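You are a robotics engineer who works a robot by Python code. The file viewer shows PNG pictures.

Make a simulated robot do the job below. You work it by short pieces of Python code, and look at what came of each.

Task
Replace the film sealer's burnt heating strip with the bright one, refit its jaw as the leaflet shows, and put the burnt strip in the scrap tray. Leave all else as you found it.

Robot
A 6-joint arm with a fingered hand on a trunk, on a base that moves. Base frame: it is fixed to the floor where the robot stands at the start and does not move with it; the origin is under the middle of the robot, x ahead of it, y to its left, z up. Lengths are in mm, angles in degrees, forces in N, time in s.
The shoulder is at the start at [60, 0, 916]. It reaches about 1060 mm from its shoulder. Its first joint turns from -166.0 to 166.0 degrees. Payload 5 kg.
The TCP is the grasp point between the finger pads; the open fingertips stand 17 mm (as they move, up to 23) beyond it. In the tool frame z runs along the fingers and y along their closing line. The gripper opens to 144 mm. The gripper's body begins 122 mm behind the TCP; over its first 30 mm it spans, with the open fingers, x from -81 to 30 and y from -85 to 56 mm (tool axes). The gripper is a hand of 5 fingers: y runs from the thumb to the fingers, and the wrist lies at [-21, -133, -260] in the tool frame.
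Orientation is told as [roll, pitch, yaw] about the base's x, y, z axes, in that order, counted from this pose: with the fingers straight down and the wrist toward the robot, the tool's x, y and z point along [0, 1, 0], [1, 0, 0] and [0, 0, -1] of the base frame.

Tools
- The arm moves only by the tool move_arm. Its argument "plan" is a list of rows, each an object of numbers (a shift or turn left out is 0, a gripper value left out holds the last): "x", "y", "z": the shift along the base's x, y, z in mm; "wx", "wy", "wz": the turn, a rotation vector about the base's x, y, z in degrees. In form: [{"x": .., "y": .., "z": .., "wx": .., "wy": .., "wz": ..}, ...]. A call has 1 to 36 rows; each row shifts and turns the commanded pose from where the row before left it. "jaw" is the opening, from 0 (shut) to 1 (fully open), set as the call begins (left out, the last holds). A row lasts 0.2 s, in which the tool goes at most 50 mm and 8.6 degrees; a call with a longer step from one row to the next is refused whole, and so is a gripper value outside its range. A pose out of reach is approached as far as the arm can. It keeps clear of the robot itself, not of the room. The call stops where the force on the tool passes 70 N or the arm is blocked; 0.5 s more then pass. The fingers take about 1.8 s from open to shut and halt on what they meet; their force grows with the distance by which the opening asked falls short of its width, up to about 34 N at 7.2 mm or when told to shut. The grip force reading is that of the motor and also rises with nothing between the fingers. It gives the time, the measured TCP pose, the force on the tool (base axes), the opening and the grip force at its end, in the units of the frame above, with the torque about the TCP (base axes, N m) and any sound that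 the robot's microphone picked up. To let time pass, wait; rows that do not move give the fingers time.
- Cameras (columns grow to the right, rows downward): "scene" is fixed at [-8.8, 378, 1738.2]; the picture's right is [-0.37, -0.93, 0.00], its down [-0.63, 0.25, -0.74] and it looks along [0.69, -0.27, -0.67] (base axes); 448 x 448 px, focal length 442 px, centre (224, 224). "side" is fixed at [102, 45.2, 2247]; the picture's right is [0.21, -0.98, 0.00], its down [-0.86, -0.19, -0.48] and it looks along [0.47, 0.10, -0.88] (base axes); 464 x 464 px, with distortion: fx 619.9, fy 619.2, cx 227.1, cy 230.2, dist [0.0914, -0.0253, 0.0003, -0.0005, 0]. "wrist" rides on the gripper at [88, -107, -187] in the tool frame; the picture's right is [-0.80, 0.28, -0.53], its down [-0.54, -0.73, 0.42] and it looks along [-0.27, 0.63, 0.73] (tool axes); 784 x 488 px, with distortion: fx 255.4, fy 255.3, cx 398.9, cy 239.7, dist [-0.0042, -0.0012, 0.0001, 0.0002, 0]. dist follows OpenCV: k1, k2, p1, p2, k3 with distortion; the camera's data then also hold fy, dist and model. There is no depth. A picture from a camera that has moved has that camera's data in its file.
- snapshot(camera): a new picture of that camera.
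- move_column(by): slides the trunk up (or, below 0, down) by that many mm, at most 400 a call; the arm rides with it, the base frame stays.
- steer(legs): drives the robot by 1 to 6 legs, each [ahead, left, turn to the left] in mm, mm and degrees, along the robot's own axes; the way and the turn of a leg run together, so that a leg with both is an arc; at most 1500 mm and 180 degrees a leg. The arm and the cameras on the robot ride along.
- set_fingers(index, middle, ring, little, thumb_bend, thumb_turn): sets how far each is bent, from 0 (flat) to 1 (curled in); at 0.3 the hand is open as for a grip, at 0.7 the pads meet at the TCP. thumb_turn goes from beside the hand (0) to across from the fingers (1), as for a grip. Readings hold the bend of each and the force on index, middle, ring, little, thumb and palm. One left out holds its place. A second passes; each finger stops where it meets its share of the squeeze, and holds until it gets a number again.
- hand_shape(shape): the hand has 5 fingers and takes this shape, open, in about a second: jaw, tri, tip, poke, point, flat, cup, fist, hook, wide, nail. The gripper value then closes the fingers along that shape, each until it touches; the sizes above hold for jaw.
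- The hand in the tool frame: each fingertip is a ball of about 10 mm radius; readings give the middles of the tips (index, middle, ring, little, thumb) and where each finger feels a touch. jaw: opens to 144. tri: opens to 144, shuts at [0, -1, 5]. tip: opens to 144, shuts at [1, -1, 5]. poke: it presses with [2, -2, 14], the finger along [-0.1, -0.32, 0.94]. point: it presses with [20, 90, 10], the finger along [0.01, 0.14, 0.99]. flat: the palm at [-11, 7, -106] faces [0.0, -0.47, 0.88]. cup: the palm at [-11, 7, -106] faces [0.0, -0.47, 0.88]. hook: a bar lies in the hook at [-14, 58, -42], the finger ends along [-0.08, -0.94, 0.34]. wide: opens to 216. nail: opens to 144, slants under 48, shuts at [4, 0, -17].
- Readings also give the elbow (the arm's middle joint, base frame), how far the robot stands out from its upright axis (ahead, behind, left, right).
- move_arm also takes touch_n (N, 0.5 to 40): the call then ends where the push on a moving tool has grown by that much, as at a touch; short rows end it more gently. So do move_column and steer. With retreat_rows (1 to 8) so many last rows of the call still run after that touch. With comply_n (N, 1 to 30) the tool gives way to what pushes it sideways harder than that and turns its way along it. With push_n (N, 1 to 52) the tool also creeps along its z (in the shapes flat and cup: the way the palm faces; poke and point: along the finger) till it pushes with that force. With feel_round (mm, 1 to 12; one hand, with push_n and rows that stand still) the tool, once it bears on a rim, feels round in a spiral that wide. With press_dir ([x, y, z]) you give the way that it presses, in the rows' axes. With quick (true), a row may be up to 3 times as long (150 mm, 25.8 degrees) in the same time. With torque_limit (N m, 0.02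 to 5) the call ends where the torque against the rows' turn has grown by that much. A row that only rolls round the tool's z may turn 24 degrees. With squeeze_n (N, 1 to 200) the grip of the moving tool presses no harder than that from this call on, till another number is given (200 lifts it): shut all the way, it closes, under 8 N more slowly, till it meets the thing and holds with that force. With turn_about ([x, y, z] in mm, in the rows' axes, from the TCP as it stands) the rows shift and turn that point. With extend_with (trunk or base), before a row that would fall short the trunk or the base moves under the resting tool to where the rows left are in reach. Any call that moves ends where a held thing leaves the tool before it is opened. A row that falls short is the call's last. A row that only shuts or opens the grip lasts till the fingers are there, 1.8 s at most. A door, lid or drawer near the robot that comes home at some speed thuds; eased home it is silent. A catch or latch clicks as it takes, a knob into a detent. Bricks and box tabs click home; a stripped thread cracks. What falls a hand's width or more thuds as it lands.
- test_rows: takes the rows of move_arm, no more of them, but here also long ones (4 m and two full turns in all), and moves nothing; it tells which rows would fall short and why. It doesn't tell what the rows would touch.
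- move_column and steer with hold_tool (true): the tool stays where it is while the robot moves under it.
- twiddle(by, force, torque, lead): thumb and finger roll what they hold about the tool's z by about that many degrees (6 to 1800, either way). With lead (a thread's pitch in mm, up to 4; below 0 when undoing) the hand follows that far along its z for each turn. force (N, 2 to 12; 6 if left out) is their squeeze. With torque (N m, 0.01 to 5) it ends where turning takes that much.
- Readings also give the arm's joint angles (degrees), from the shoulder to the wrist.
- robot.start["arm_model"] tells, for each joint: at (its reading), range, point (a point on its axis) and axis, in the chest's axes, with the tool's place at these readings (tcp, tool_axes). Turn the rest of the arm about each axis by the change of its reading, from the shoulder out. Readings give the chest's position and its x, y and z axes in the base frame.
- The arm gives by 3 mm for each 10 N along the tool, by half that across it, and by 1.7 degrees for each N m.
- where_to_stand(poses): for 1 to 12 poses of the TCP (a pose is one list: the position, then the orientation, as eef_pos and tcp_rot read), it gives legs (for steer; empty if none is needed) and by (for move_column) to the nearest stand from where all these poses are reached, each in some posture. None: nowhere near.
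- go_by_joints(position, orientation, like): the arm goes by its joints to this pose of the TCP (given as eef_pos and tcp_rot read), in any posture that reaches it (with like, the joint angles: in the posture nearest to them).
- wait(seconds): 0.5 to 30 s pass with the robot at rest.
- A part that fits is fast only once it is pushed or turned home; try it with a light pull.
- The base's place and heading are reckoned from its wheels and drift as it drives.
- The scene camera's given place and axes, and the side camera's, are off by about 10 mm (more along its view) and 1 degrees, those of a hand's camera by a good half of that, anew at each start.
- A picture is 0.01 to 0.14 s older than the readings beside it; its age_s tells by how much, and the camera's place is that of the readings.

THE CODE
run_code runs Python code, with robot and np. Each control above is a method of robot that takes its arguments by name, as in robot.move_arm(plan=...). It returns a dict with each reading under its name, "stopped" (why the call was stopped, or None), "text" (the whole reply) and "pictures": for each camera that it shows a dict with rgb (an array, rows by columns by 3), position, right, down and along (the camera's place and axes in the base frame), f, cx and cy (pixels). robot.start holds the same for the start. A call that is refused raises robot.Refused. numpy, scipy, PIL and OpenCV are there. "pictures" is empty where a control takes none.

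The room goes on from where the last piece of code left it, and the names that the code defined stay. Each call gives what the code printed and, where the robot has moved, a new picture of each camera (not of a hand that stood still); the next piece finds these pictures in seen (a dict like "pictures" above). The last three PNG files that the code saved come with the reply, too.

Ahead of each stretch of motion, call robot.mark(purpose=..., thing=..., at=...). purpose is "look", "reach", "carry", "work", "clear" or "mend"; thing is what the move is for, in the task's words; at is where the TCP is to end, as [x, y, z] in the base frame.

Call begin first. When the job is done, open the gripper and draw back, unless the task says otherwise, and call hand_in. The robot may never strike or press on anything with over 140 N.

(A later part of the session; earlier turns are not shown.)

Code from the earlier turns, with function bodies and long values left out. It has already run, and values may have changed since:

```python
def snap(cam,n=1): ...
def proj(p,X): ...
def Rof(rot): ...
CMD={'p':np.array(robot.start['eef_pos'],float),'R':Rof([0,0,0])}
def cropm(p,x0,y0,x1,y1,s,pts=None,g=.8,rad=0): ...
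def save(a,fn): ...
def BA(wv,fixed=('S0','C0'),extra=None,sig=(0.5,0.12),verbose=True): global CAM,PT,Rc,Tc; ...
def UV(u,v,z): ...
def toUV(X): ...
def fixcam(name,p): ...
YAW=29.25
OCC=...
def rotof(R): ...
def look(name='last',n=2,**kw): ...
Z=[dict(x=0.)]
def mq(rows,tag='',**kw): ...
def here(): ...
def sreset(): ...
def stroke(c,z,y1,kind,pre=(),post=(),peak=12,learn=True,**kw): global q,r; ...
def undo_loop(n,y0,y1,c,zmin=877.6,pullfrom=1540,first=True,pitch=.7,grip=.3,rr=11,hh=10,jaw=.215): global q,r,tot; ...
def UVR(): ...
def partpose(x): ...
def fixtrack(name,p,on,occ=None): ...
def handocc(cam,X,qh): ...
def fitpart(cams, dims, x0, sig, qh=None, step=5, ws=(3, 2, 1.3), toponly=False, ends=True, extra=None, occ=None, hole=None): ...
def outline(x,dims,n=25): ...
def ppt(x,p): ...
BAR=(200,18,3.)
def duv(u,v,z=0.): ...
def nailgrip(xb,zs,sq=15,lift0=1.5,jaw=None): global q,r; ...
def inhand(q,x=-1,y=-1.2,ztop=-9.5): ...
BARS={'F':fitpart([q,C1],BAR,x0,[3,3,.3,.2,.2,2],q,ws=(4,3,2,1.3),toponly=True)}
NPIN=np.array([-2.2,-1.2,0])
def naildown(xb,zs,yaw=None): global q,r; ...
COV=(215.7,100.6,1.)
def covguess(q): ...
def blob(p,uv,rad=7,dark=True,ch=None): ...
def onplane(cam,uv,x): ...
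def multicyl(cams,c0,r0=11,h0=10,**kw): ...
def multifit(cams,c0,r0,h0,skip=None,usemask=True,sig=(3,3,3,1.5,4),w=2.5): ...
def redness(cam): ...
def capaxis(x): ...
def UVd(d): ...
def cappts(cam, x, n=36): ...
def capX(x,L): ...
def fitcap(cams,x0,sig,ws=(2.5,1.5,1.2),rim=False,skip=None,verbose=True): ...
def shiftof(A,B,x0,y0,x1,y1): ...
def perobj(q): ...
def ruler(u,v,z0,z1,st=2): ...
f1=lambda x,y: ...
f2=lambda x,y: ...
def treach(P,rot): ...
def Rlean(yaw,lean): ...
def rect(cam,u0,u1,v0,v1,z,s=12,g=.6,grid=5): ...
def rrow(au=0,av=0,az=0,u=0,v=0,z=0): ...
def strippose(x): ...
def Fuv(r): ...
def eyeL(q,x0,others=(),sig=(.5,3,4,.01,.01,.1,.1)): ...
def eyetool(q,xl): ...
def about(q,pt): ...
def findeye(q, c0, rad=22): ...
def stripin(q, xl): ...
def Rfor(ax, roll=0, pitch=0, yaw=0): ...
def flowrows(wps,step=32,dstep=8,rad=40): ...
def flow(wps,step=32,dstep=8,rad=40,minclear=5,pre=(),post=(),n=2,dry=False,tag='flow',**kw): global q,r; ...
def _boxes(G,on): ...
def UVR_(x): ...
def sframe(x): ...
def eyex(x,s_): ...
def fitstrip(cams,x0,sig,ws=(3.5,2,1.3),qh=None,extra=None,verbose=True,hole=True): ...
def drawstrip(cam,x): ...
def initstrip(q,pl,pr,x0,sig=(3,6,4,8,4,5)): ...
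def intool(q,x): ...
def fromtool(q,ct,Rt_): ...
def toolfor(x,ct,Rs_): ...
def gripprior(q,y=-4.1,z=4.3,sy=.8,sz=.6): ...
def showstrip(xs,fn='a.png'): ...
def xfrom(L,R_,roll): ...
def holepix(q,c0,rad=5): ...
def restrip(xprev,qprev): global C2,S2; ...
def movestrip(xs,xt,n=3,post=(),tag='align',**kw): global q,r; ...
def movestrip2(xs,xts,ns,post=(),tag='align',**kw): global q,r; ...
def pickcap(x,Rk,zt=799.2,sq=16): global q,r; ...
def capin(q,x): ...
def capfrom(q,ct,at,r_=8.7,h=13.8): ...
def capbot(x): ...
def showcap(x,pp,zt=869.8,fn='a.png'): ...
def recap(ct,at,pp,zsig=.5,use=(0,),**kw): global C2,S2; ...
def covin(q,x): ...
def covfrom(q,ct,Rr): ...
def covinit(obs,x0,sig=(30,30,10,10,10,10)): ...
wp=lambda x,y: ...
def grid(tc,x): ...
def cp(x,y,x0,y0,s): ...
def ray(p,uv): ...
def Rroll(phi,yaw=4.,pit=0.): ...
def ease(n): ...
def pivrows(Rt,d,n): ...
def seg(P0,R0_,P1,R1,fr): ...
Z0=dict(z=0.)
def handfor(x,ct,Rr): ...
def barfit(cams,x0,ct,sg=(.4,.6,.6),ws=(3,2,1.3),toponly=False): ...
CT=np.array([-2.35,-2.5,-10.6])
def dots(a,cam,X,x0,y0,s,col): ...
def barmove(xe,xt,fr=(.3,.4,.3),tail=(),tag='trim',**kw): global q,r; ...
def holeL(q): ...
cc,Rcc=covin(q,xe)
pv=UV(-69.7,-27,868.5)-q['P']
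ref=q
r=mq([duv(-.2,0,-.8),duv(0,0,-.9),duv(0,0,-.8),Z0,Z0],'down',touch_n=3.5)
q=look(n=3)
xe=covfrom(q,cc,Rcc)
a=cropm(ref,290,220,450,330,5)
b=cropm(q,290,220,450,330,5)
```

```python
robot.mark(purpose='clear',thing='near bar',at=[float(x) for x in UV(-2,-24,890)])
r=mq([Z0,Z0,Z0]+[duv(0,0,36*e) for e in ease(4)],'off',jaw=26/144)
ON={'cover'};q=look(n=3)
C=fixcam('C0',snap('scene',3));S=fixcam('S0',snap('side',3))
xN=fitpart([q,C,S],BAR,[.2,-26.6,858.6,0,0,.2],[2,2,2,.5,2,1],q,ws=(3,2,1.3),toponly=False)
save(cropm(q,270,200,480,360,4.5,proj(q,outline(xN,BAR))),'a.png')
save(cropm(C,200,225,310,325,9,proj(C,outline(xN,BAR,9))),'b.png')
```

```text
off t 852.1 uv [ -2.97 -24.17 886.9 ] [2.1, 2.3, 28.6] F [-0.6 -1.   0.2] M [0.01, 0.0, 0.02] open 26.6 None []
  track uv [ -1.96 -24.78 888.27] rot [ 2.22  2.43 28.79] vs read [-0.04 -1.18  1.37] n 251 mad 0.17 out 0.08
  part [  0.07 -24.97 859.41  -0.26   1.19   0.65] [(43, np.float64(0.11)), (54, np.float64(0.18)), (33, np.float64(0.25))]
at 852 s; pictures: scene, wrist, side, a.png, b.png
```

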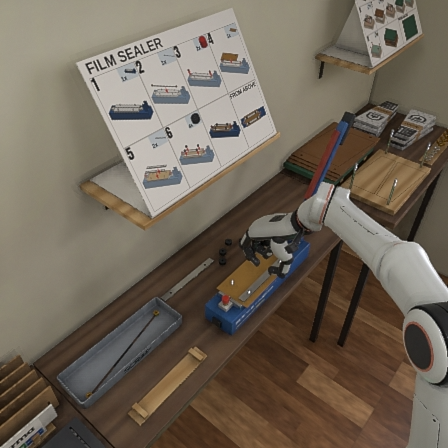

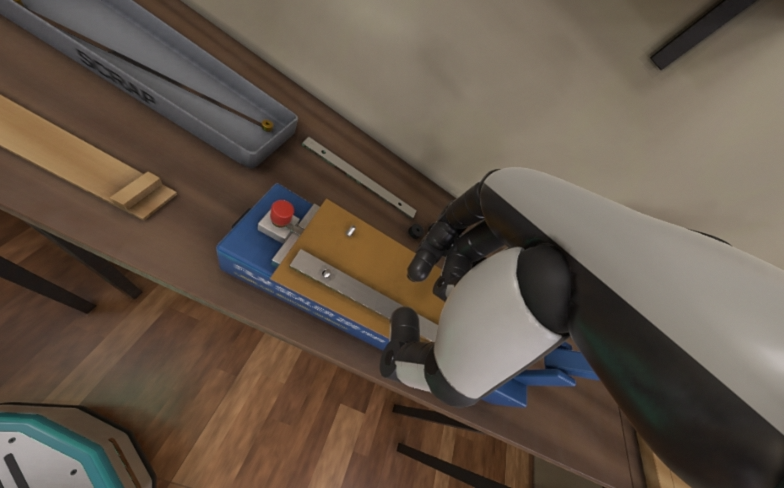

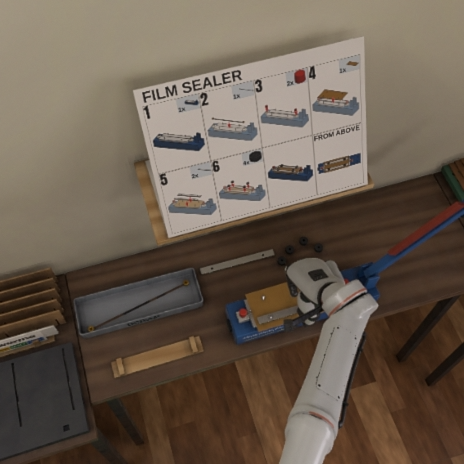

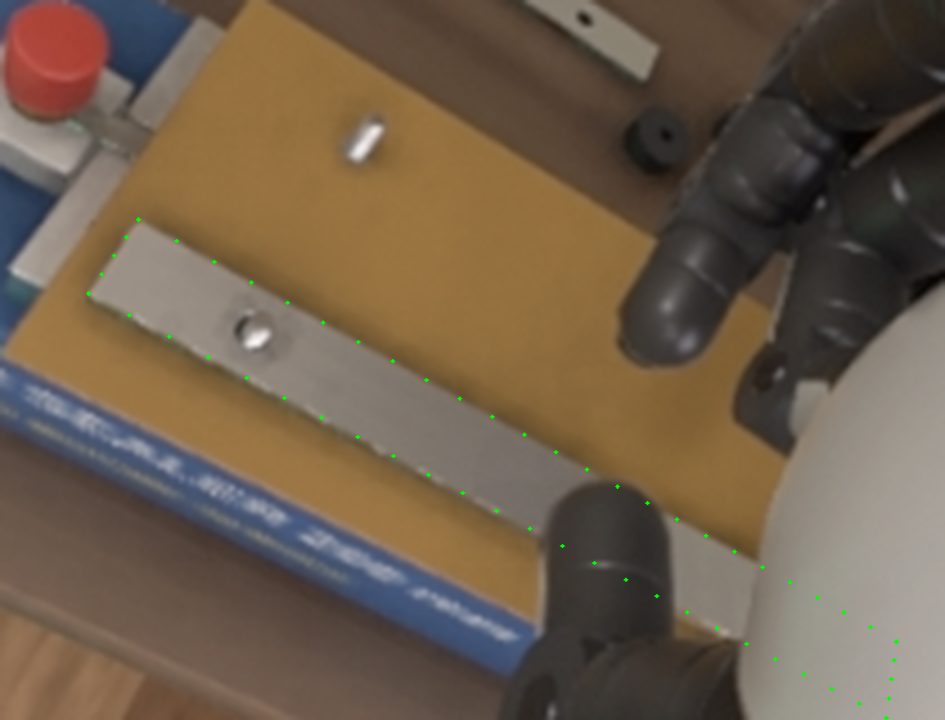

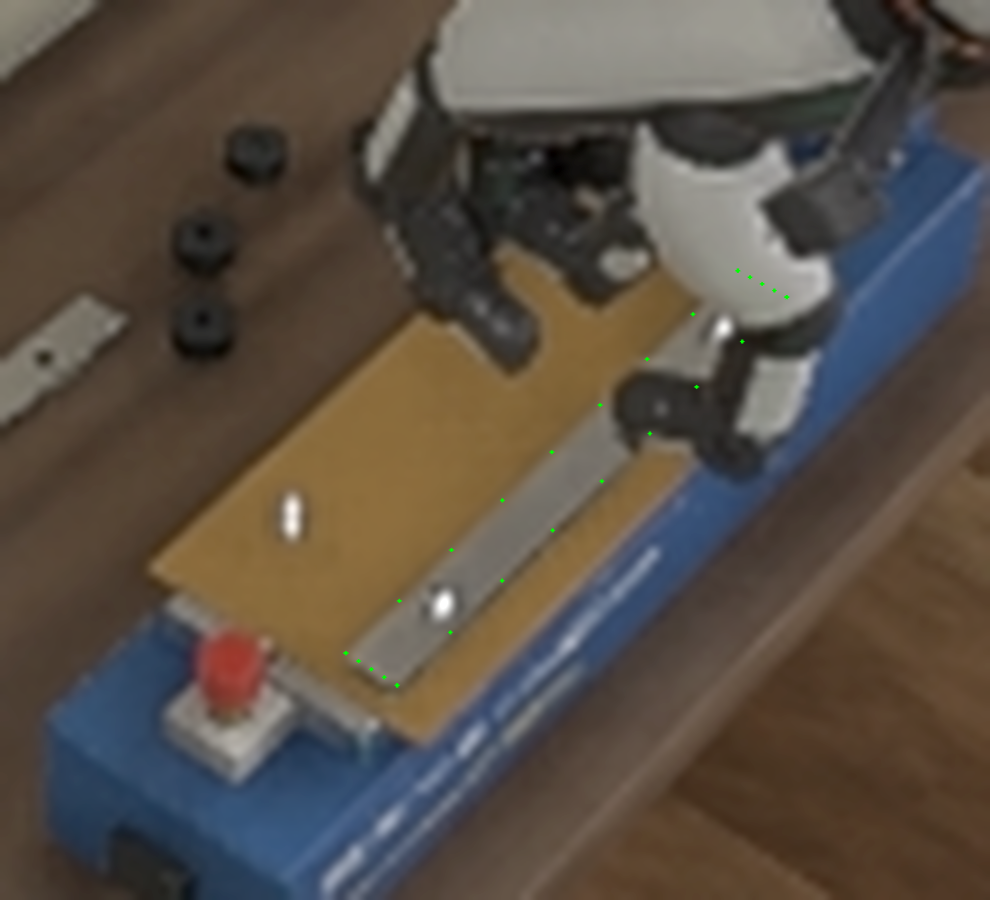

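```python
for k,v_ in CAM.items():
    if 'P' in v_: print(k,toUV(v_['P']).round(0),rotof(v_['Rt']).round(0),end=' | ')
print()
a=cropm(CAM['C0'],212,262,282,312,14);b=cropm(C,212,262,282,312,14);save(np.vstack([a,b]),'a.png')
a=cropm(CAM['S0'],240,290,310,335,14);b=cropm(S,240,290,310,335,14);save(np.vstack([a,b]),'b.png')
```

```text
W7 [-70. -26. 880.] [ -0.   0. 100.] | last [ -2. -25. 888.] [ 2.  2. 29.] | W8 [-71. -28. 884.] [ -0.   0. 100.] | P1 [ 22. 131. 821.] [ 0. -0. 29.] | P2 [ 23. 132. 824.] [-0. -0. 29.] | relFL [ 56. 171. 826.] [ 0.  0. 29.] | T1 [ 72. -27. 894.] [ -0.  -0. -70.] | relNR [ 96. 173. 823.] [ 0.  0. 29.] | T2 [ 73.  27. 896.] [ -0.  -0. -53.] | T3 [ 67.  29. 884.] [ 0.  0. 77.] | relFR [130. 132. 823.] [ 0.  0. 29.] | T4 [130. 132. 823.] [ 0.  0. 29.] | N1 [  1.  27. 886.] [ 0. -0. 29.] | B1 [  4.  28. 873.] [ 0. -0. 29.] | B2 [  4.  27. 859.] [ 0.  0. 29.] | B3 [ -2.  30. 857.] [ 0. -0. 29.] | B4 [ -2.  30. 880.] [ 0. -0. 29.] | B5 [-89. 173. 801.] [-0. -0. 29.] | B6 [ -0. -26. 862.] [-0.  0. 29.] | B7 [ -4. -24. 878.] [ 0.  0. 29.] | B8 [ -6. -24. 892.] [-0.  0. 29.] | B9 [-99. 130. 805.] [-0. -0. 26.] | K1 [ -0.   0. 878.] [ 0.  0. 29.] | K2 [  0.   1. 858.] [ 0.  0. 29.] | K3 [ -0.   1. 883.] [-0.  0. 29.] | K4 [ 76. 153. 816.] [-0. -0. 29.] | K5 [ 76. 150. 803.] [-0. -0. 29.] | W3t [-71. -27. 876.] [ 0.  0. 29.] | W6t [-67. -28. 880.] [ -1.  -3. -60.] | R3 [-130.    2.  880.] [-0. -0. 29.] | capL1 [-131.    1.  899.] [-0. -0. 29.] | relcapL [-301.   35.  827.] [-0.  0. 75.] | capR0 [130.   1. 896.] [-0. -0. 46.] | capR1 [130.   1. 873.] [ 0. -0. 46.] | capR2 [130.   3. 900.] [-0. -0. 46.] | relcapR [-257.   36.  826.] [-0.  0. 75.] | E0 [-130.    2.  873.] [ -7.  -0. 119.] | E1 [-132.    4.  848.] [ -7.  -0. 119.] | E2 [-131.    6.  848.]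 [ -7.  -0. 119.] | E3 [-131.    5.  871.] [ -7.  -0. 119.] | E4 [-131.   -9.  854.] [ -7.  -0. 119.] | E5 [-131.   -9.  875.] [ -7.  -0. 119.] | E6 [ -1.  -6. 864.] [ 0. -0. 32.] | E7 [ -2.  -6. 847.] [-0.  0. 32.] | E8 [ -3.  -6. 848.] [-0. -2. 32.] | E9 [ -2.  -6. 847.] [-0. -2. 32.] | E10 [ -2.  -6. 854.] [-0. -2. 32.] | E11 [ -1.  -6. 854.] [-0. -2. 32.] | E12 [ -1.  -7. 861.] [-0. -2. 32.] | E13 [  1.  -6. 862.] [-11.  -2.  32.] | T5 [-360.  127.  822.] [-8.  9. 22.] | T6 [-361.  125.  793.] [-5.  9. 34.] | S1 [-348.  -14.  803.] [-0. -4. 29.] | S2 [-348.  -16.  802.] [-0. -3. 29.] | S3 [-348.  -13.  806.] [-0. -4. 29.] | S4 [  1.   5. 880.] [ 0. -0. 32.] | S9 [  1.   5. 898.] [-0.  1. 29.] | capL2 [-131.    2.  896.] [-0. -0. 29.] | capR3 [130.   1. 879.] [ 0.  0. 46.] | capR4 [130.   0. 897.] [ 0.  0. 46.] | K6 [ 73. 150. 797.] [-0. -0. 35.] | K7 [ 74. 149. 798.] [-0. -0. 35.] | K8 [ 74. 149. 806.] [-0. -0. 35.] | K9 [ 74. 149. 806.] [-0. -0. 35.] | K10 [ 73. 149. 831.] [ 0. -0. 35.] | K11 [ 76. 129. 817.] [ 1.  9. 33.] | K12 [ 74. 142. 814.] [ 1.  8. 33.] |
at 852 s; pictures: a.png, b.png
```

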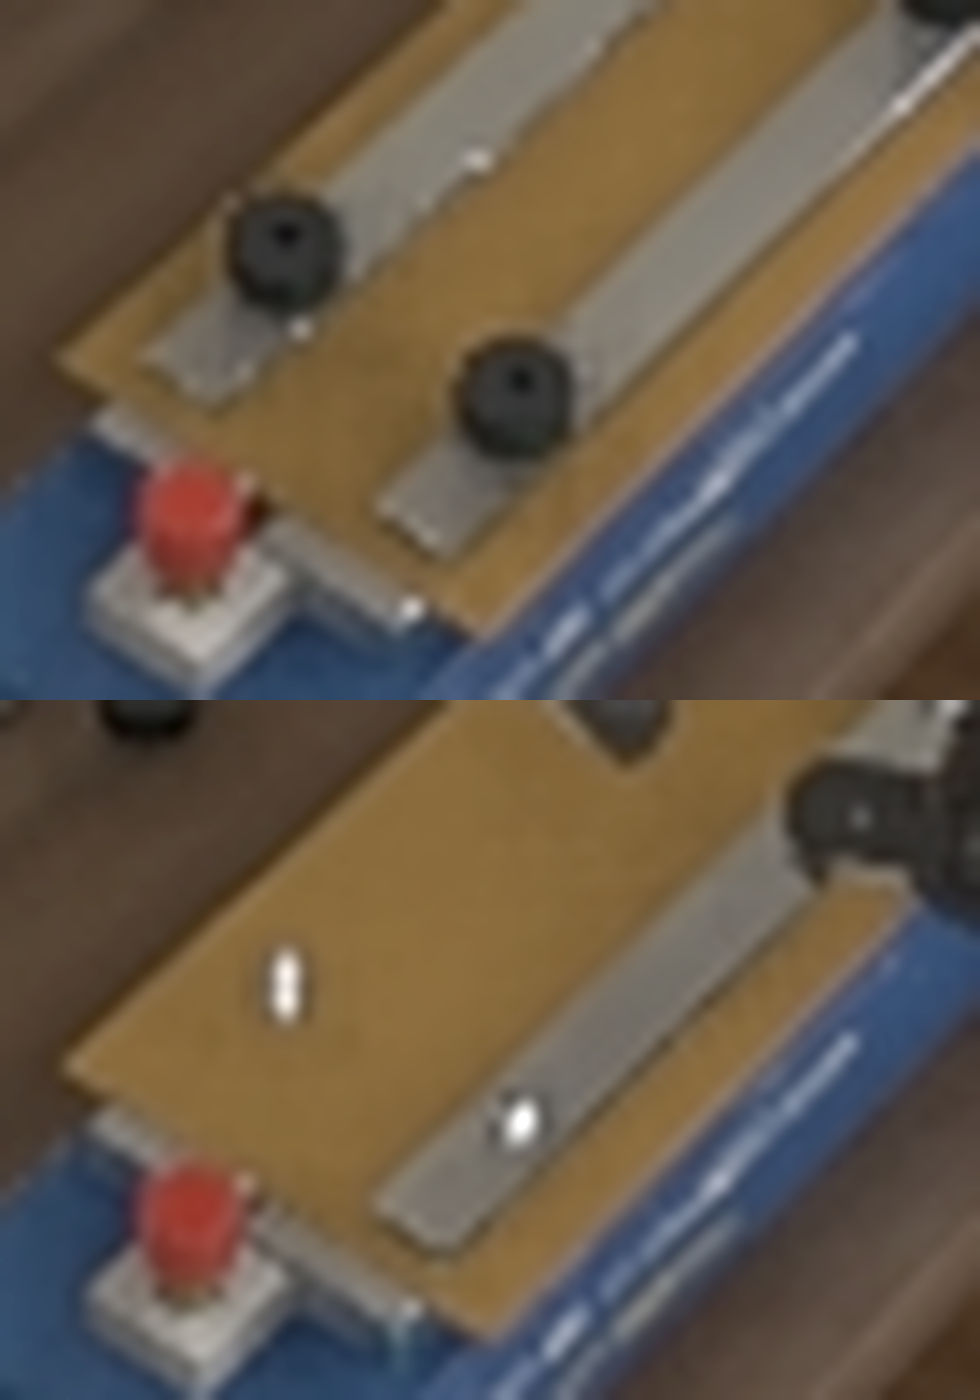

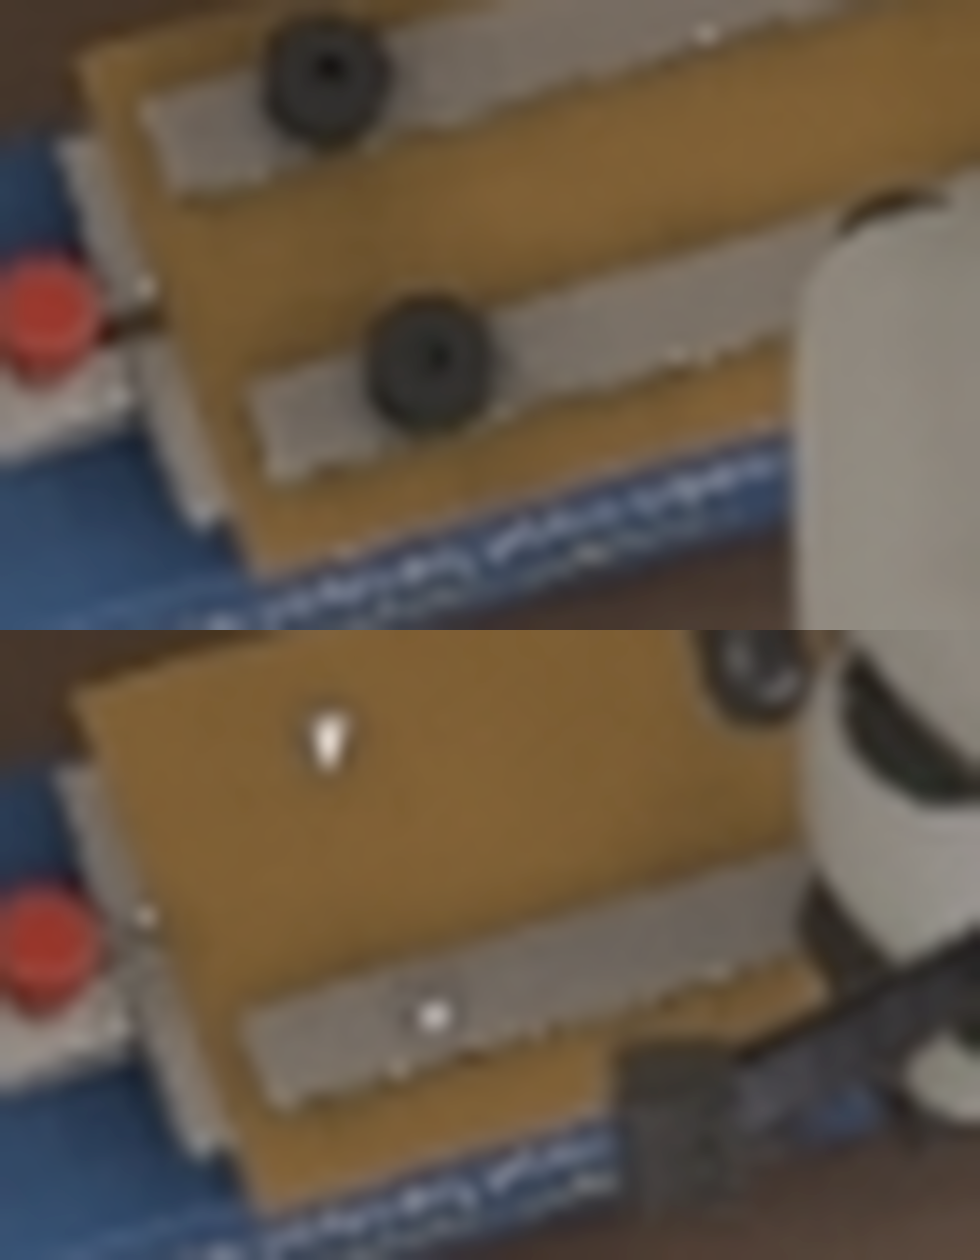

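```python
qs=q
for k in ['N1','B6']:
    p=CAM[k];print(k)
    fitpart([p],BAR,[.2,-26.6,858.6,0,0,.2],[2,2,.01,.01,.01,1],p,ws=(3,2,1.3),toponly=True)
    fitpart([p],COV,[.2,.4,855.3,0,0,.2],[2,2,2,1,1,1],p,ws=(3,2,1.3))
print('now')
fitpart([q],BAR,[.2,-26.6,858.6,0,0,.2],[2,2,.01,.01,.01,1],q,ws=(3,2,1.3),toponly=True)
fitpart([q],COV,[.2,.4,855.3,0,0,.2],[2,2,2,1,1,1],q,ws=(3,2,1.3))
a=rect(CAM['N1'],-120,-30,-58,0,858.6,10);b=rect(q,-120,-30,-58,0,858.6,10);save(np.vstack([a,b]),'a.png')
a=rect(CAM['B6'],-120,-30,-58,0,858.6,10);save(np.vstack([a,b]),'b.png')
```

```text
N1
  part [ -0.6  -26.62 858.6    0.    -0.    -0.45] [(72, np.float64(0.21))]
  part [  0.27   0.65 854.98  -0.54  -0.12   0.01] [(115, np.float64(0.05))]
B6
  part [ -0.49 -26.08 858.6    0.     0.    -0.3 ] [(48, np.float64(0.23))]
  part [  0.37   0.49 855.02  -0.09   0.03   0.1 ] [(73, np.float64(0.04))]
now
  part [ -0.1  -24.85 858.6    0.     0.     0.15] [(43, np.float64(0.23))]
  part [  0.22   0.63 855.16  -0.1   -0.11   0.48] [(77, np.float64(0.03))]
at 852 s; pictures: a.png, b.png
```

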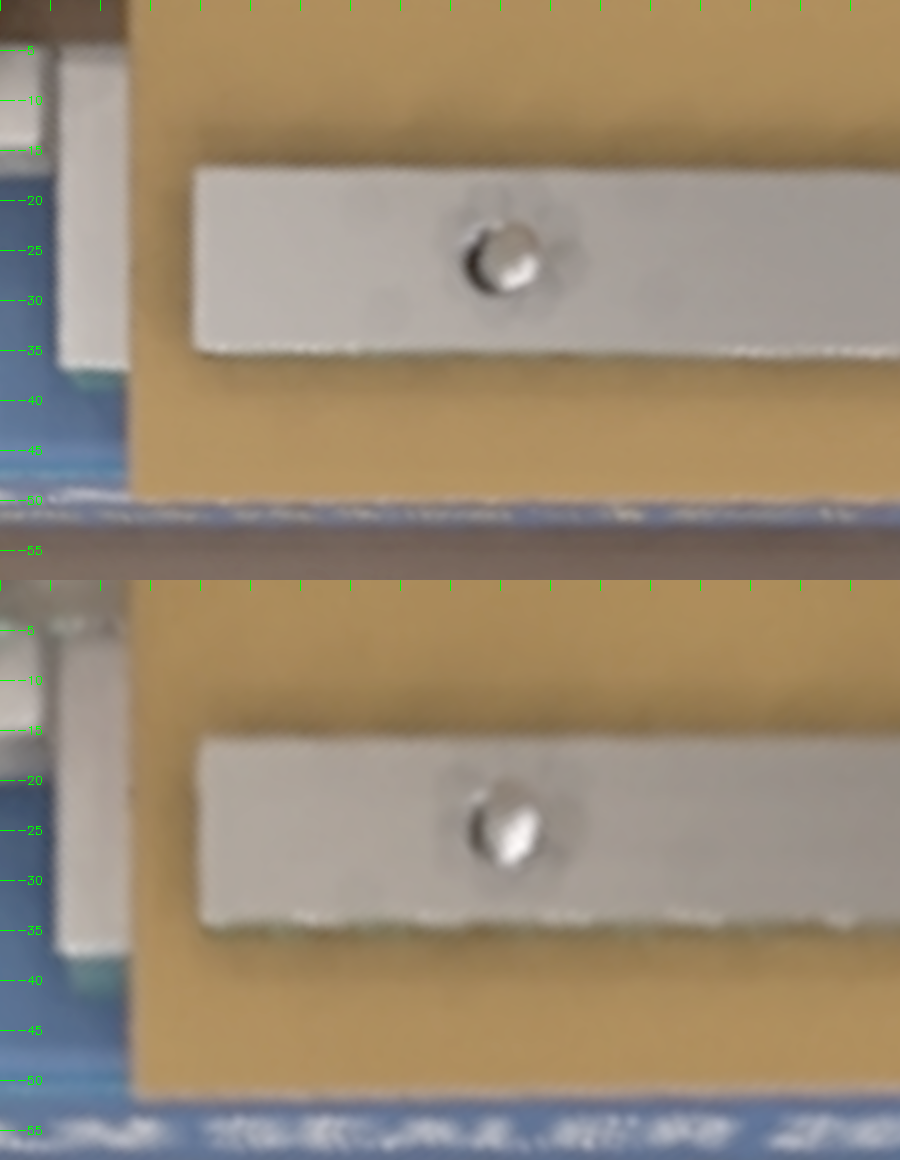

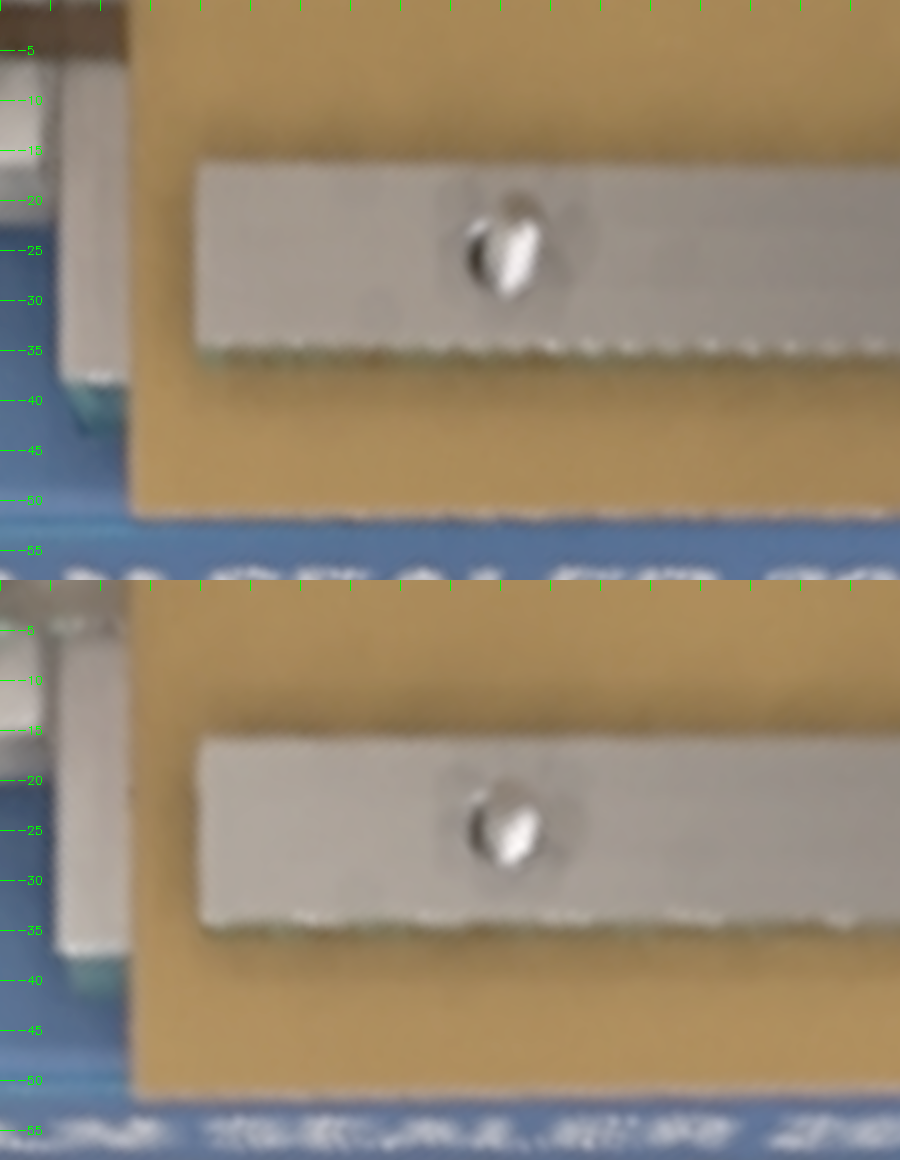

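```python
ON={'cover'}
OCC['barN']=([-101,-37,855],[101,-15,861])
xb=BARS['F'].copy();xb[:2]=[-88.3,170.0]
c0,_=partpose(xb);Rt=Rof([0,0,YAW+xb[5]]);tg=np.r_[c0[:2],787]-Rt@NPIN*[1,1,0];t_=toUV(tg)
robot.mark(purpose='reach',thing='far bar',at=[float(tg[0]),float(tg[1]),777.])
wps=[(UV(-55,105,886),Rt),(UV(t_[0],t_[1],812),Rt),(tg,Rt)]
flow(wps,step=30,rad=30,dry=True)
r=flow(wps,step=30,rad=30,minclear=3)
x2=fitpart([q],BAR,xb,[2,2,.2,.1,.1,1],q,ws=(3,2,1.3),toponly=True)
c_,R_=covin(q,x2);print(c_)
C=fixcam('C0',snap('scene',4));S=fixcam('S0',snap('side',4))
save(cropm(q,280,190,500,400,4.5,proj(q,outline(x2,BAR))),'a.png')
a=cropm(CAM['C0'],225,232,305,312,8);b=cropm(C,225,232,305,312,8);save(np.hstack([a,b]),'b.png')
a=cropm(CAM['S0'],280,265,360,335,8);b=cropm(S,280,265,360,335,8);save(np.hstack([a,b]),'c.png')
```

```text
rows 13 clear {'shelf': 16, 'leaf': 39, 'wall': 34, 'jaw': 28}
rows 13 clear {'shelf': 16, 'leaf': 39, 'wall': 34, 'jaw': 28}
flow t 855.0 uv [-92.61 172.28 784.3 ] [0.3, 0.0, 28.1] F [ 0.2 -0.1  0. ] M [0.03, -0.04, 0.02] open 26.6 None []
  track uv [-92.94 172.13 784.05] rot [ 0.34 -0.25 28.27] vs read [-0.29  0.22 -0.25] n 40 mad 0.07 out 0.0
      err uv [-2.46  0.9  -2.95]
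  part [-88.02 170.42 786.66   0.25  -0.03  -0.74] [(45, np.float64(0.06))]
[-4.94 -1.62 -2.64]
at 855 s; pictures: scene, wrist, side, a.png, b.png, c.png
```

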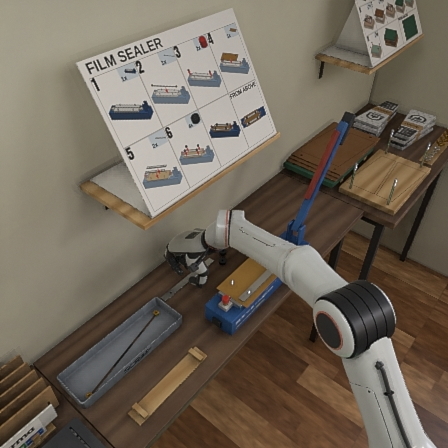

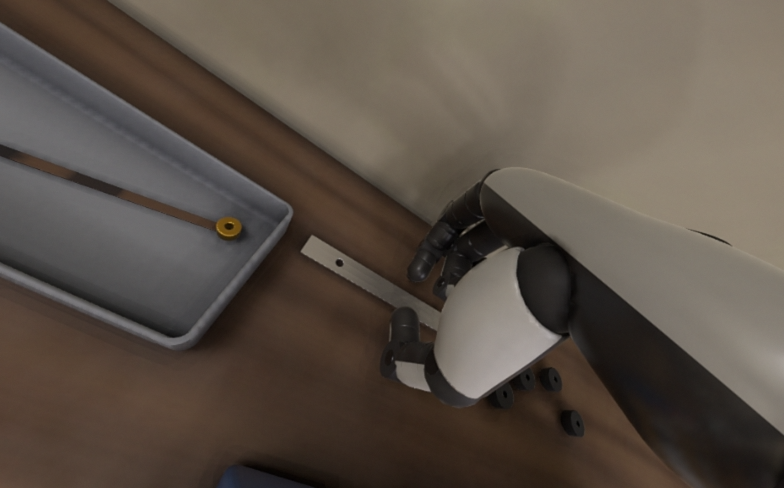

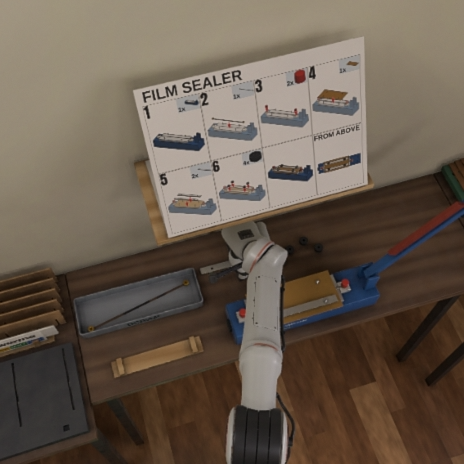

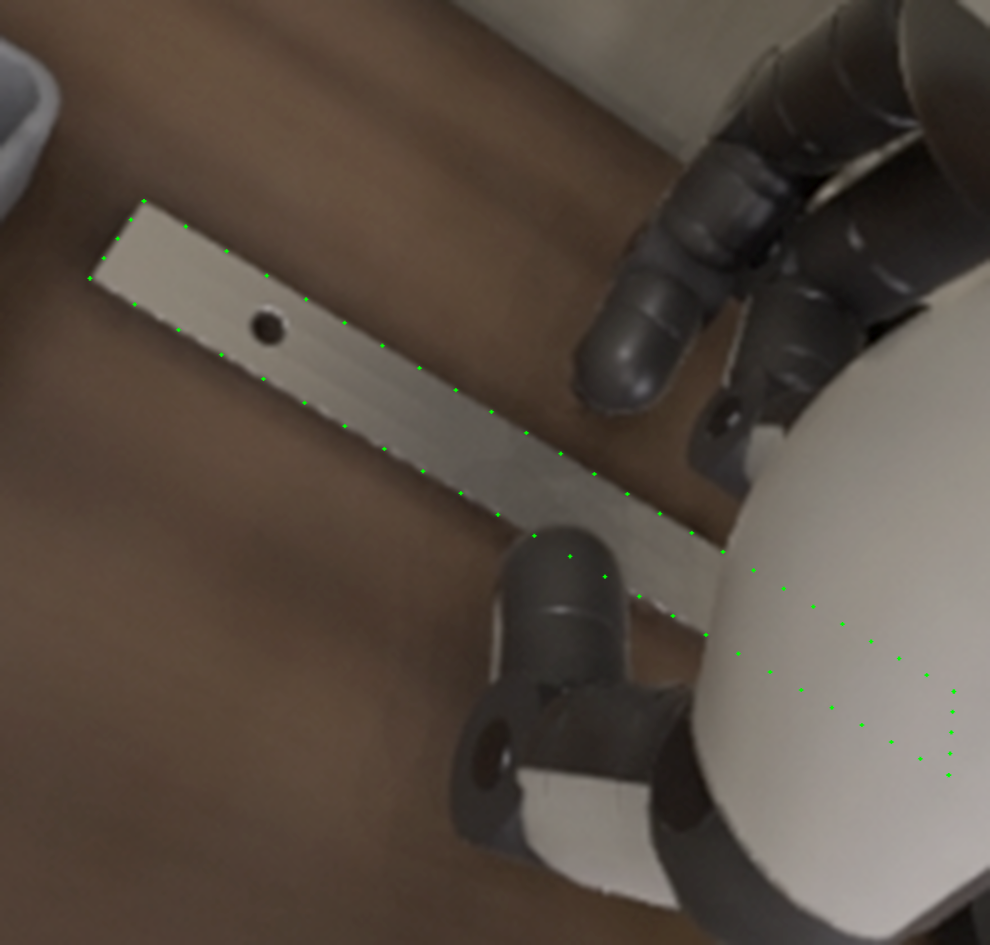

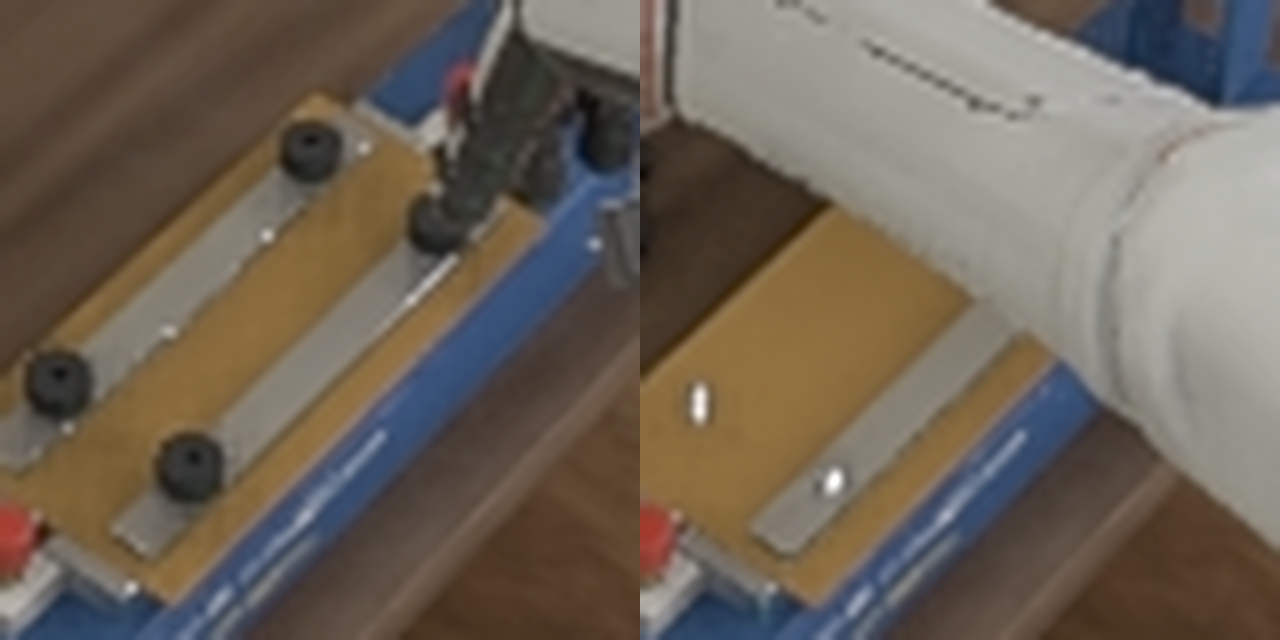

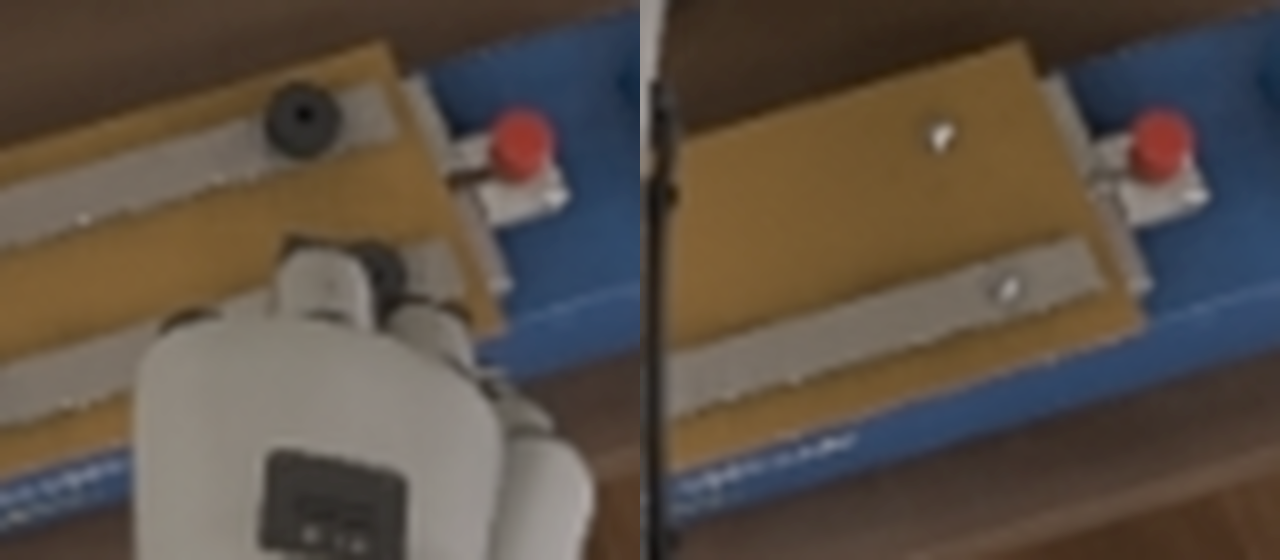

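```python
xb=x2.copy();NPIN=np.array([-2.5,-1.4,0])
c0,_=partpose(xb);Rt=Rof([0,0,YAW+xb[5]]);tg=np.r_[c0[:2],780.5]-Rt@NPIN*[1,1,0]
here();rows=seg(CMD['p'],CMD['R'],tg,Rt,[.4,.4,.2])+[dict(z=-1.2)]*6
r=mq(rows,'down',touch_n=2.5);q=look(verbose=False);print('   uv',toUV(q['P']),'want',toUV(tg),r.get('touch'))
x2=fitpart([q],BAR,xb,[2,2,.2,.1,.1,1],q,ws=(3,2,1.3),toponly=True)
c_,R_=covin(q,x2);print(c_)
```

```text
down t 857.3 uv [-88.39 171.63 774.6 ] [-0.4, 0.0, 28.6] F [0.2 0.2 0.4] M [0.0, 0.03, -0.01] open 26.6 None []
   uv [-89.59 172.26 774.66] want [-90.5  171.85 780.5 ] None
  part [-88.2  170.49 786.68   0.26  -0.02  -0.73] [(46, np.float64(0.05))]
[ -1.46  -1.72 -12.02]
at 857 s; pictures: scene, wrist, side
```

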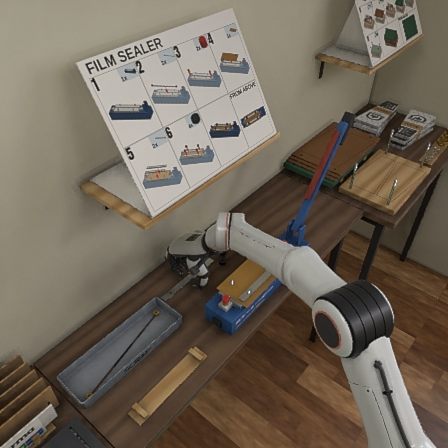

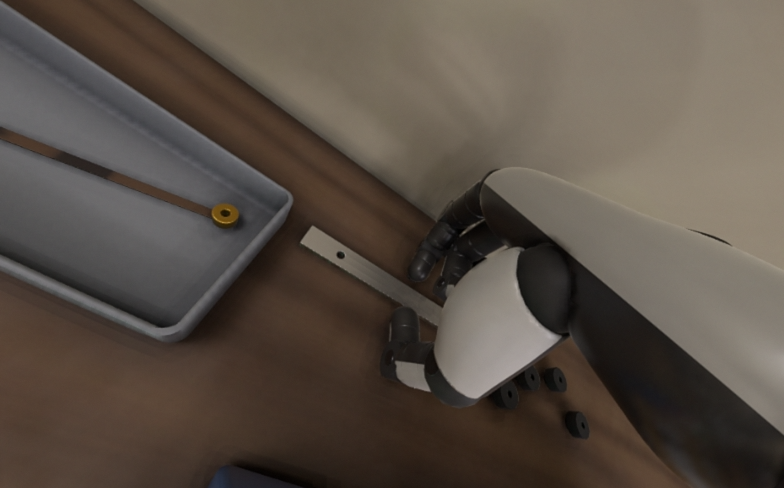

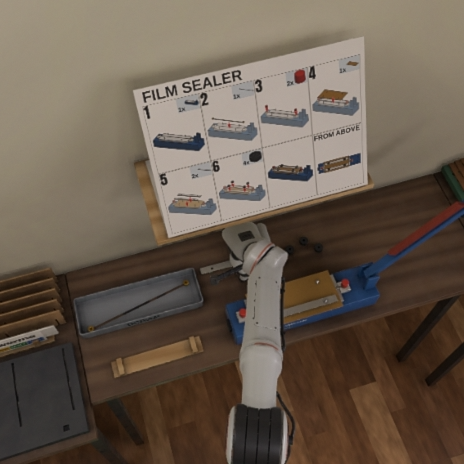

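```python
r=mq([duv(-1.0,-.2,0),Z0,dict(z=-.8),dict(z=-.8),dict(z=-.8),dict(z=-.8)],'down',touch_n=2.2);q=look(verbose=False);print('   uv',toUV(q['P']),r.get('touch'))
x2=fitpart([q],BAR,x2,[2,2,.2,.1,.1,1],q,ws=(3,2,1.3),toponly=True)
c_,R_=covin(q,x2);print(c_)
if -3.1<c_[0]<-1.9 and r.get('touch'):
    r=mq(Z*3,'shut',jaw=0,squeeze_n=15,push_n=3);q=look(verbose=False);print('   uv',toUV(q['P']),r['finger forces'][::4],r.get('touch'),r['fingertips'])
    x2=fitpart([q],BAR,x2,[2,2,.5,1,.5,1],q,ws=(3,2,1.3),toponly=True)
    c_,R_=covin(q,x2);print(c_)
save(cropm(q,280,190,500,400,4.5),'a.png')
```

```text
down t 859.1 uv [-89.04 170.27 776.1 ] [-0.4, -0.1, 28.6] F [1.1 0.  2.2] M [0.05, 0.01, 0.02] open 25.7 stopped in row 6: the force on the tool changed by as much as was asked; the commanded pose now lies on the row's line, as far along as the tool got ["stopped in row 6: the force on the tool changed by as much as was asked; the commanded pose now lies on the row's line, as far along as the tool got"]
   uv [-87.98 169.32 777.12] [[8.9, 18.1, -5.8], None, None, None, None]
  part [-88.22 169.63 786.71   0.28  -0.01  -0.77] [(40, np.float64(0.13))]
[ 0.15  0.31 -9.6 ]
at 859 s; pictures: scene, wrist, side, a.png
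```

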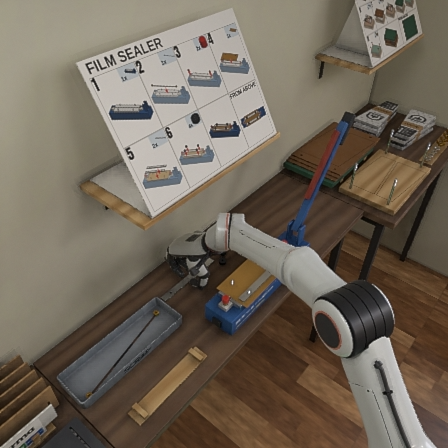

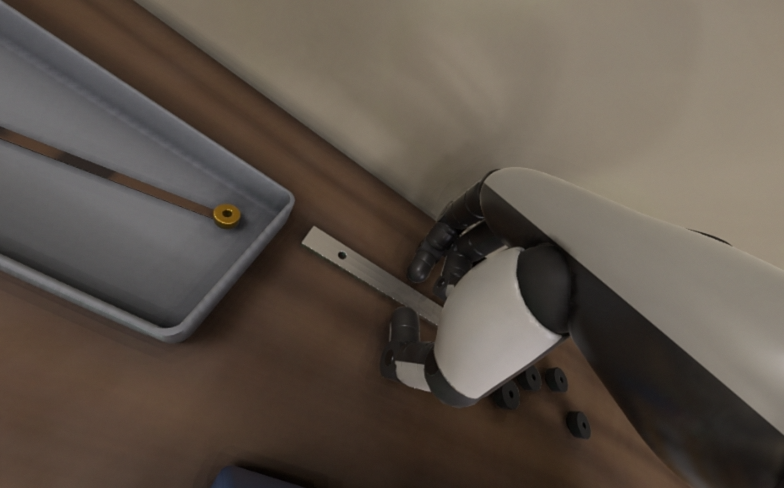

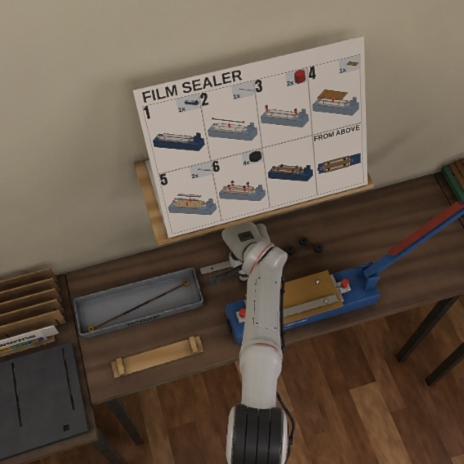

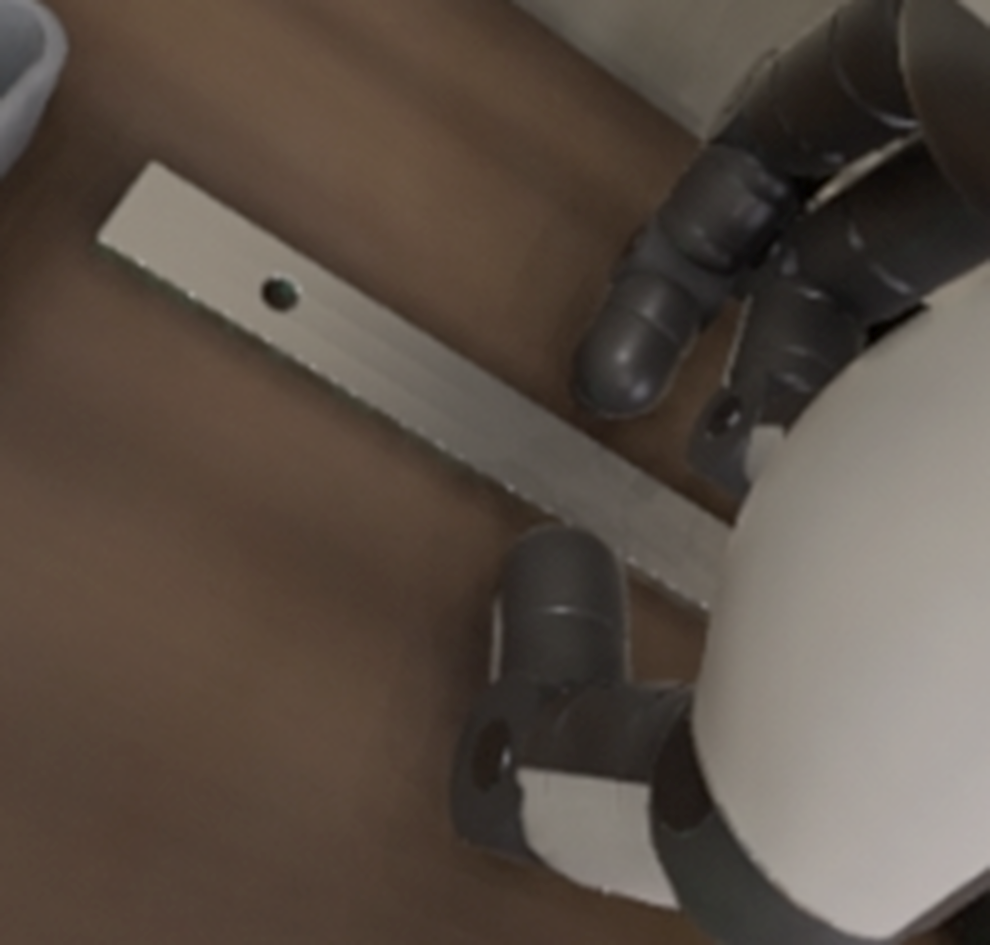

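```python
r=mq(Z*3,'shut',jaw=0,squeeze_n=15,push_n=3);q=look(n=3);print('   uv',toUV(q['P']),r['finger forces'][::4],r.get('touch'),r['fingertips'])
x0=inhand(q,-2.5,-1.5,-10.5)
x2=fitpart([q],BAR,x0,[2,2,.3,1,.3,1],q,ws=(4,3,2,1.3),toponly=True)
c_,R_=covin(q,x2);print(c_,x2[5]-rotof(q['Rt'])[2]+YAW)
CAM['BF1']=q
save(cropm(q,280,190,500,400,4.5,proj(q,outline(x2,BAR))),'a.png')
```

```text
shut t 860.8 uv [-89.   170.14 776.  ] [-0.4, 0.0, 28.6] F [1.02 0.32 2.44] M [-0.01, 0.03, 0.01] open 10.0 None []
  track uv [-87.95 169.24 776.94] rot [-0.56  0.05 28.54] vs read [-0.27 -1.35  0.94] n 40 mad 0.05 out 0.0
   uv [-87.95 169.24 776.94] [9.7, 8.2] [[-0.1, 7.6, -9.0], None, None, None, [-1.3, -11.9, -7.1]] [[3.7, 14.6, -14.8], [-12.1, -4.9, -76.0], [-35.5, -9.2, -85.5], [-51.1, -10.2, -94.9], [3.0, -19.9, -17.1]]
  part [-85.93 167.25 787.51   0.92   0.01  -0.  ] [(39, np.float64(0.06))]
[ -2.15  -1.98 -10.55] 0.7069598697404658
at 861 s; pictures: scene, wrist, side, a.png
```

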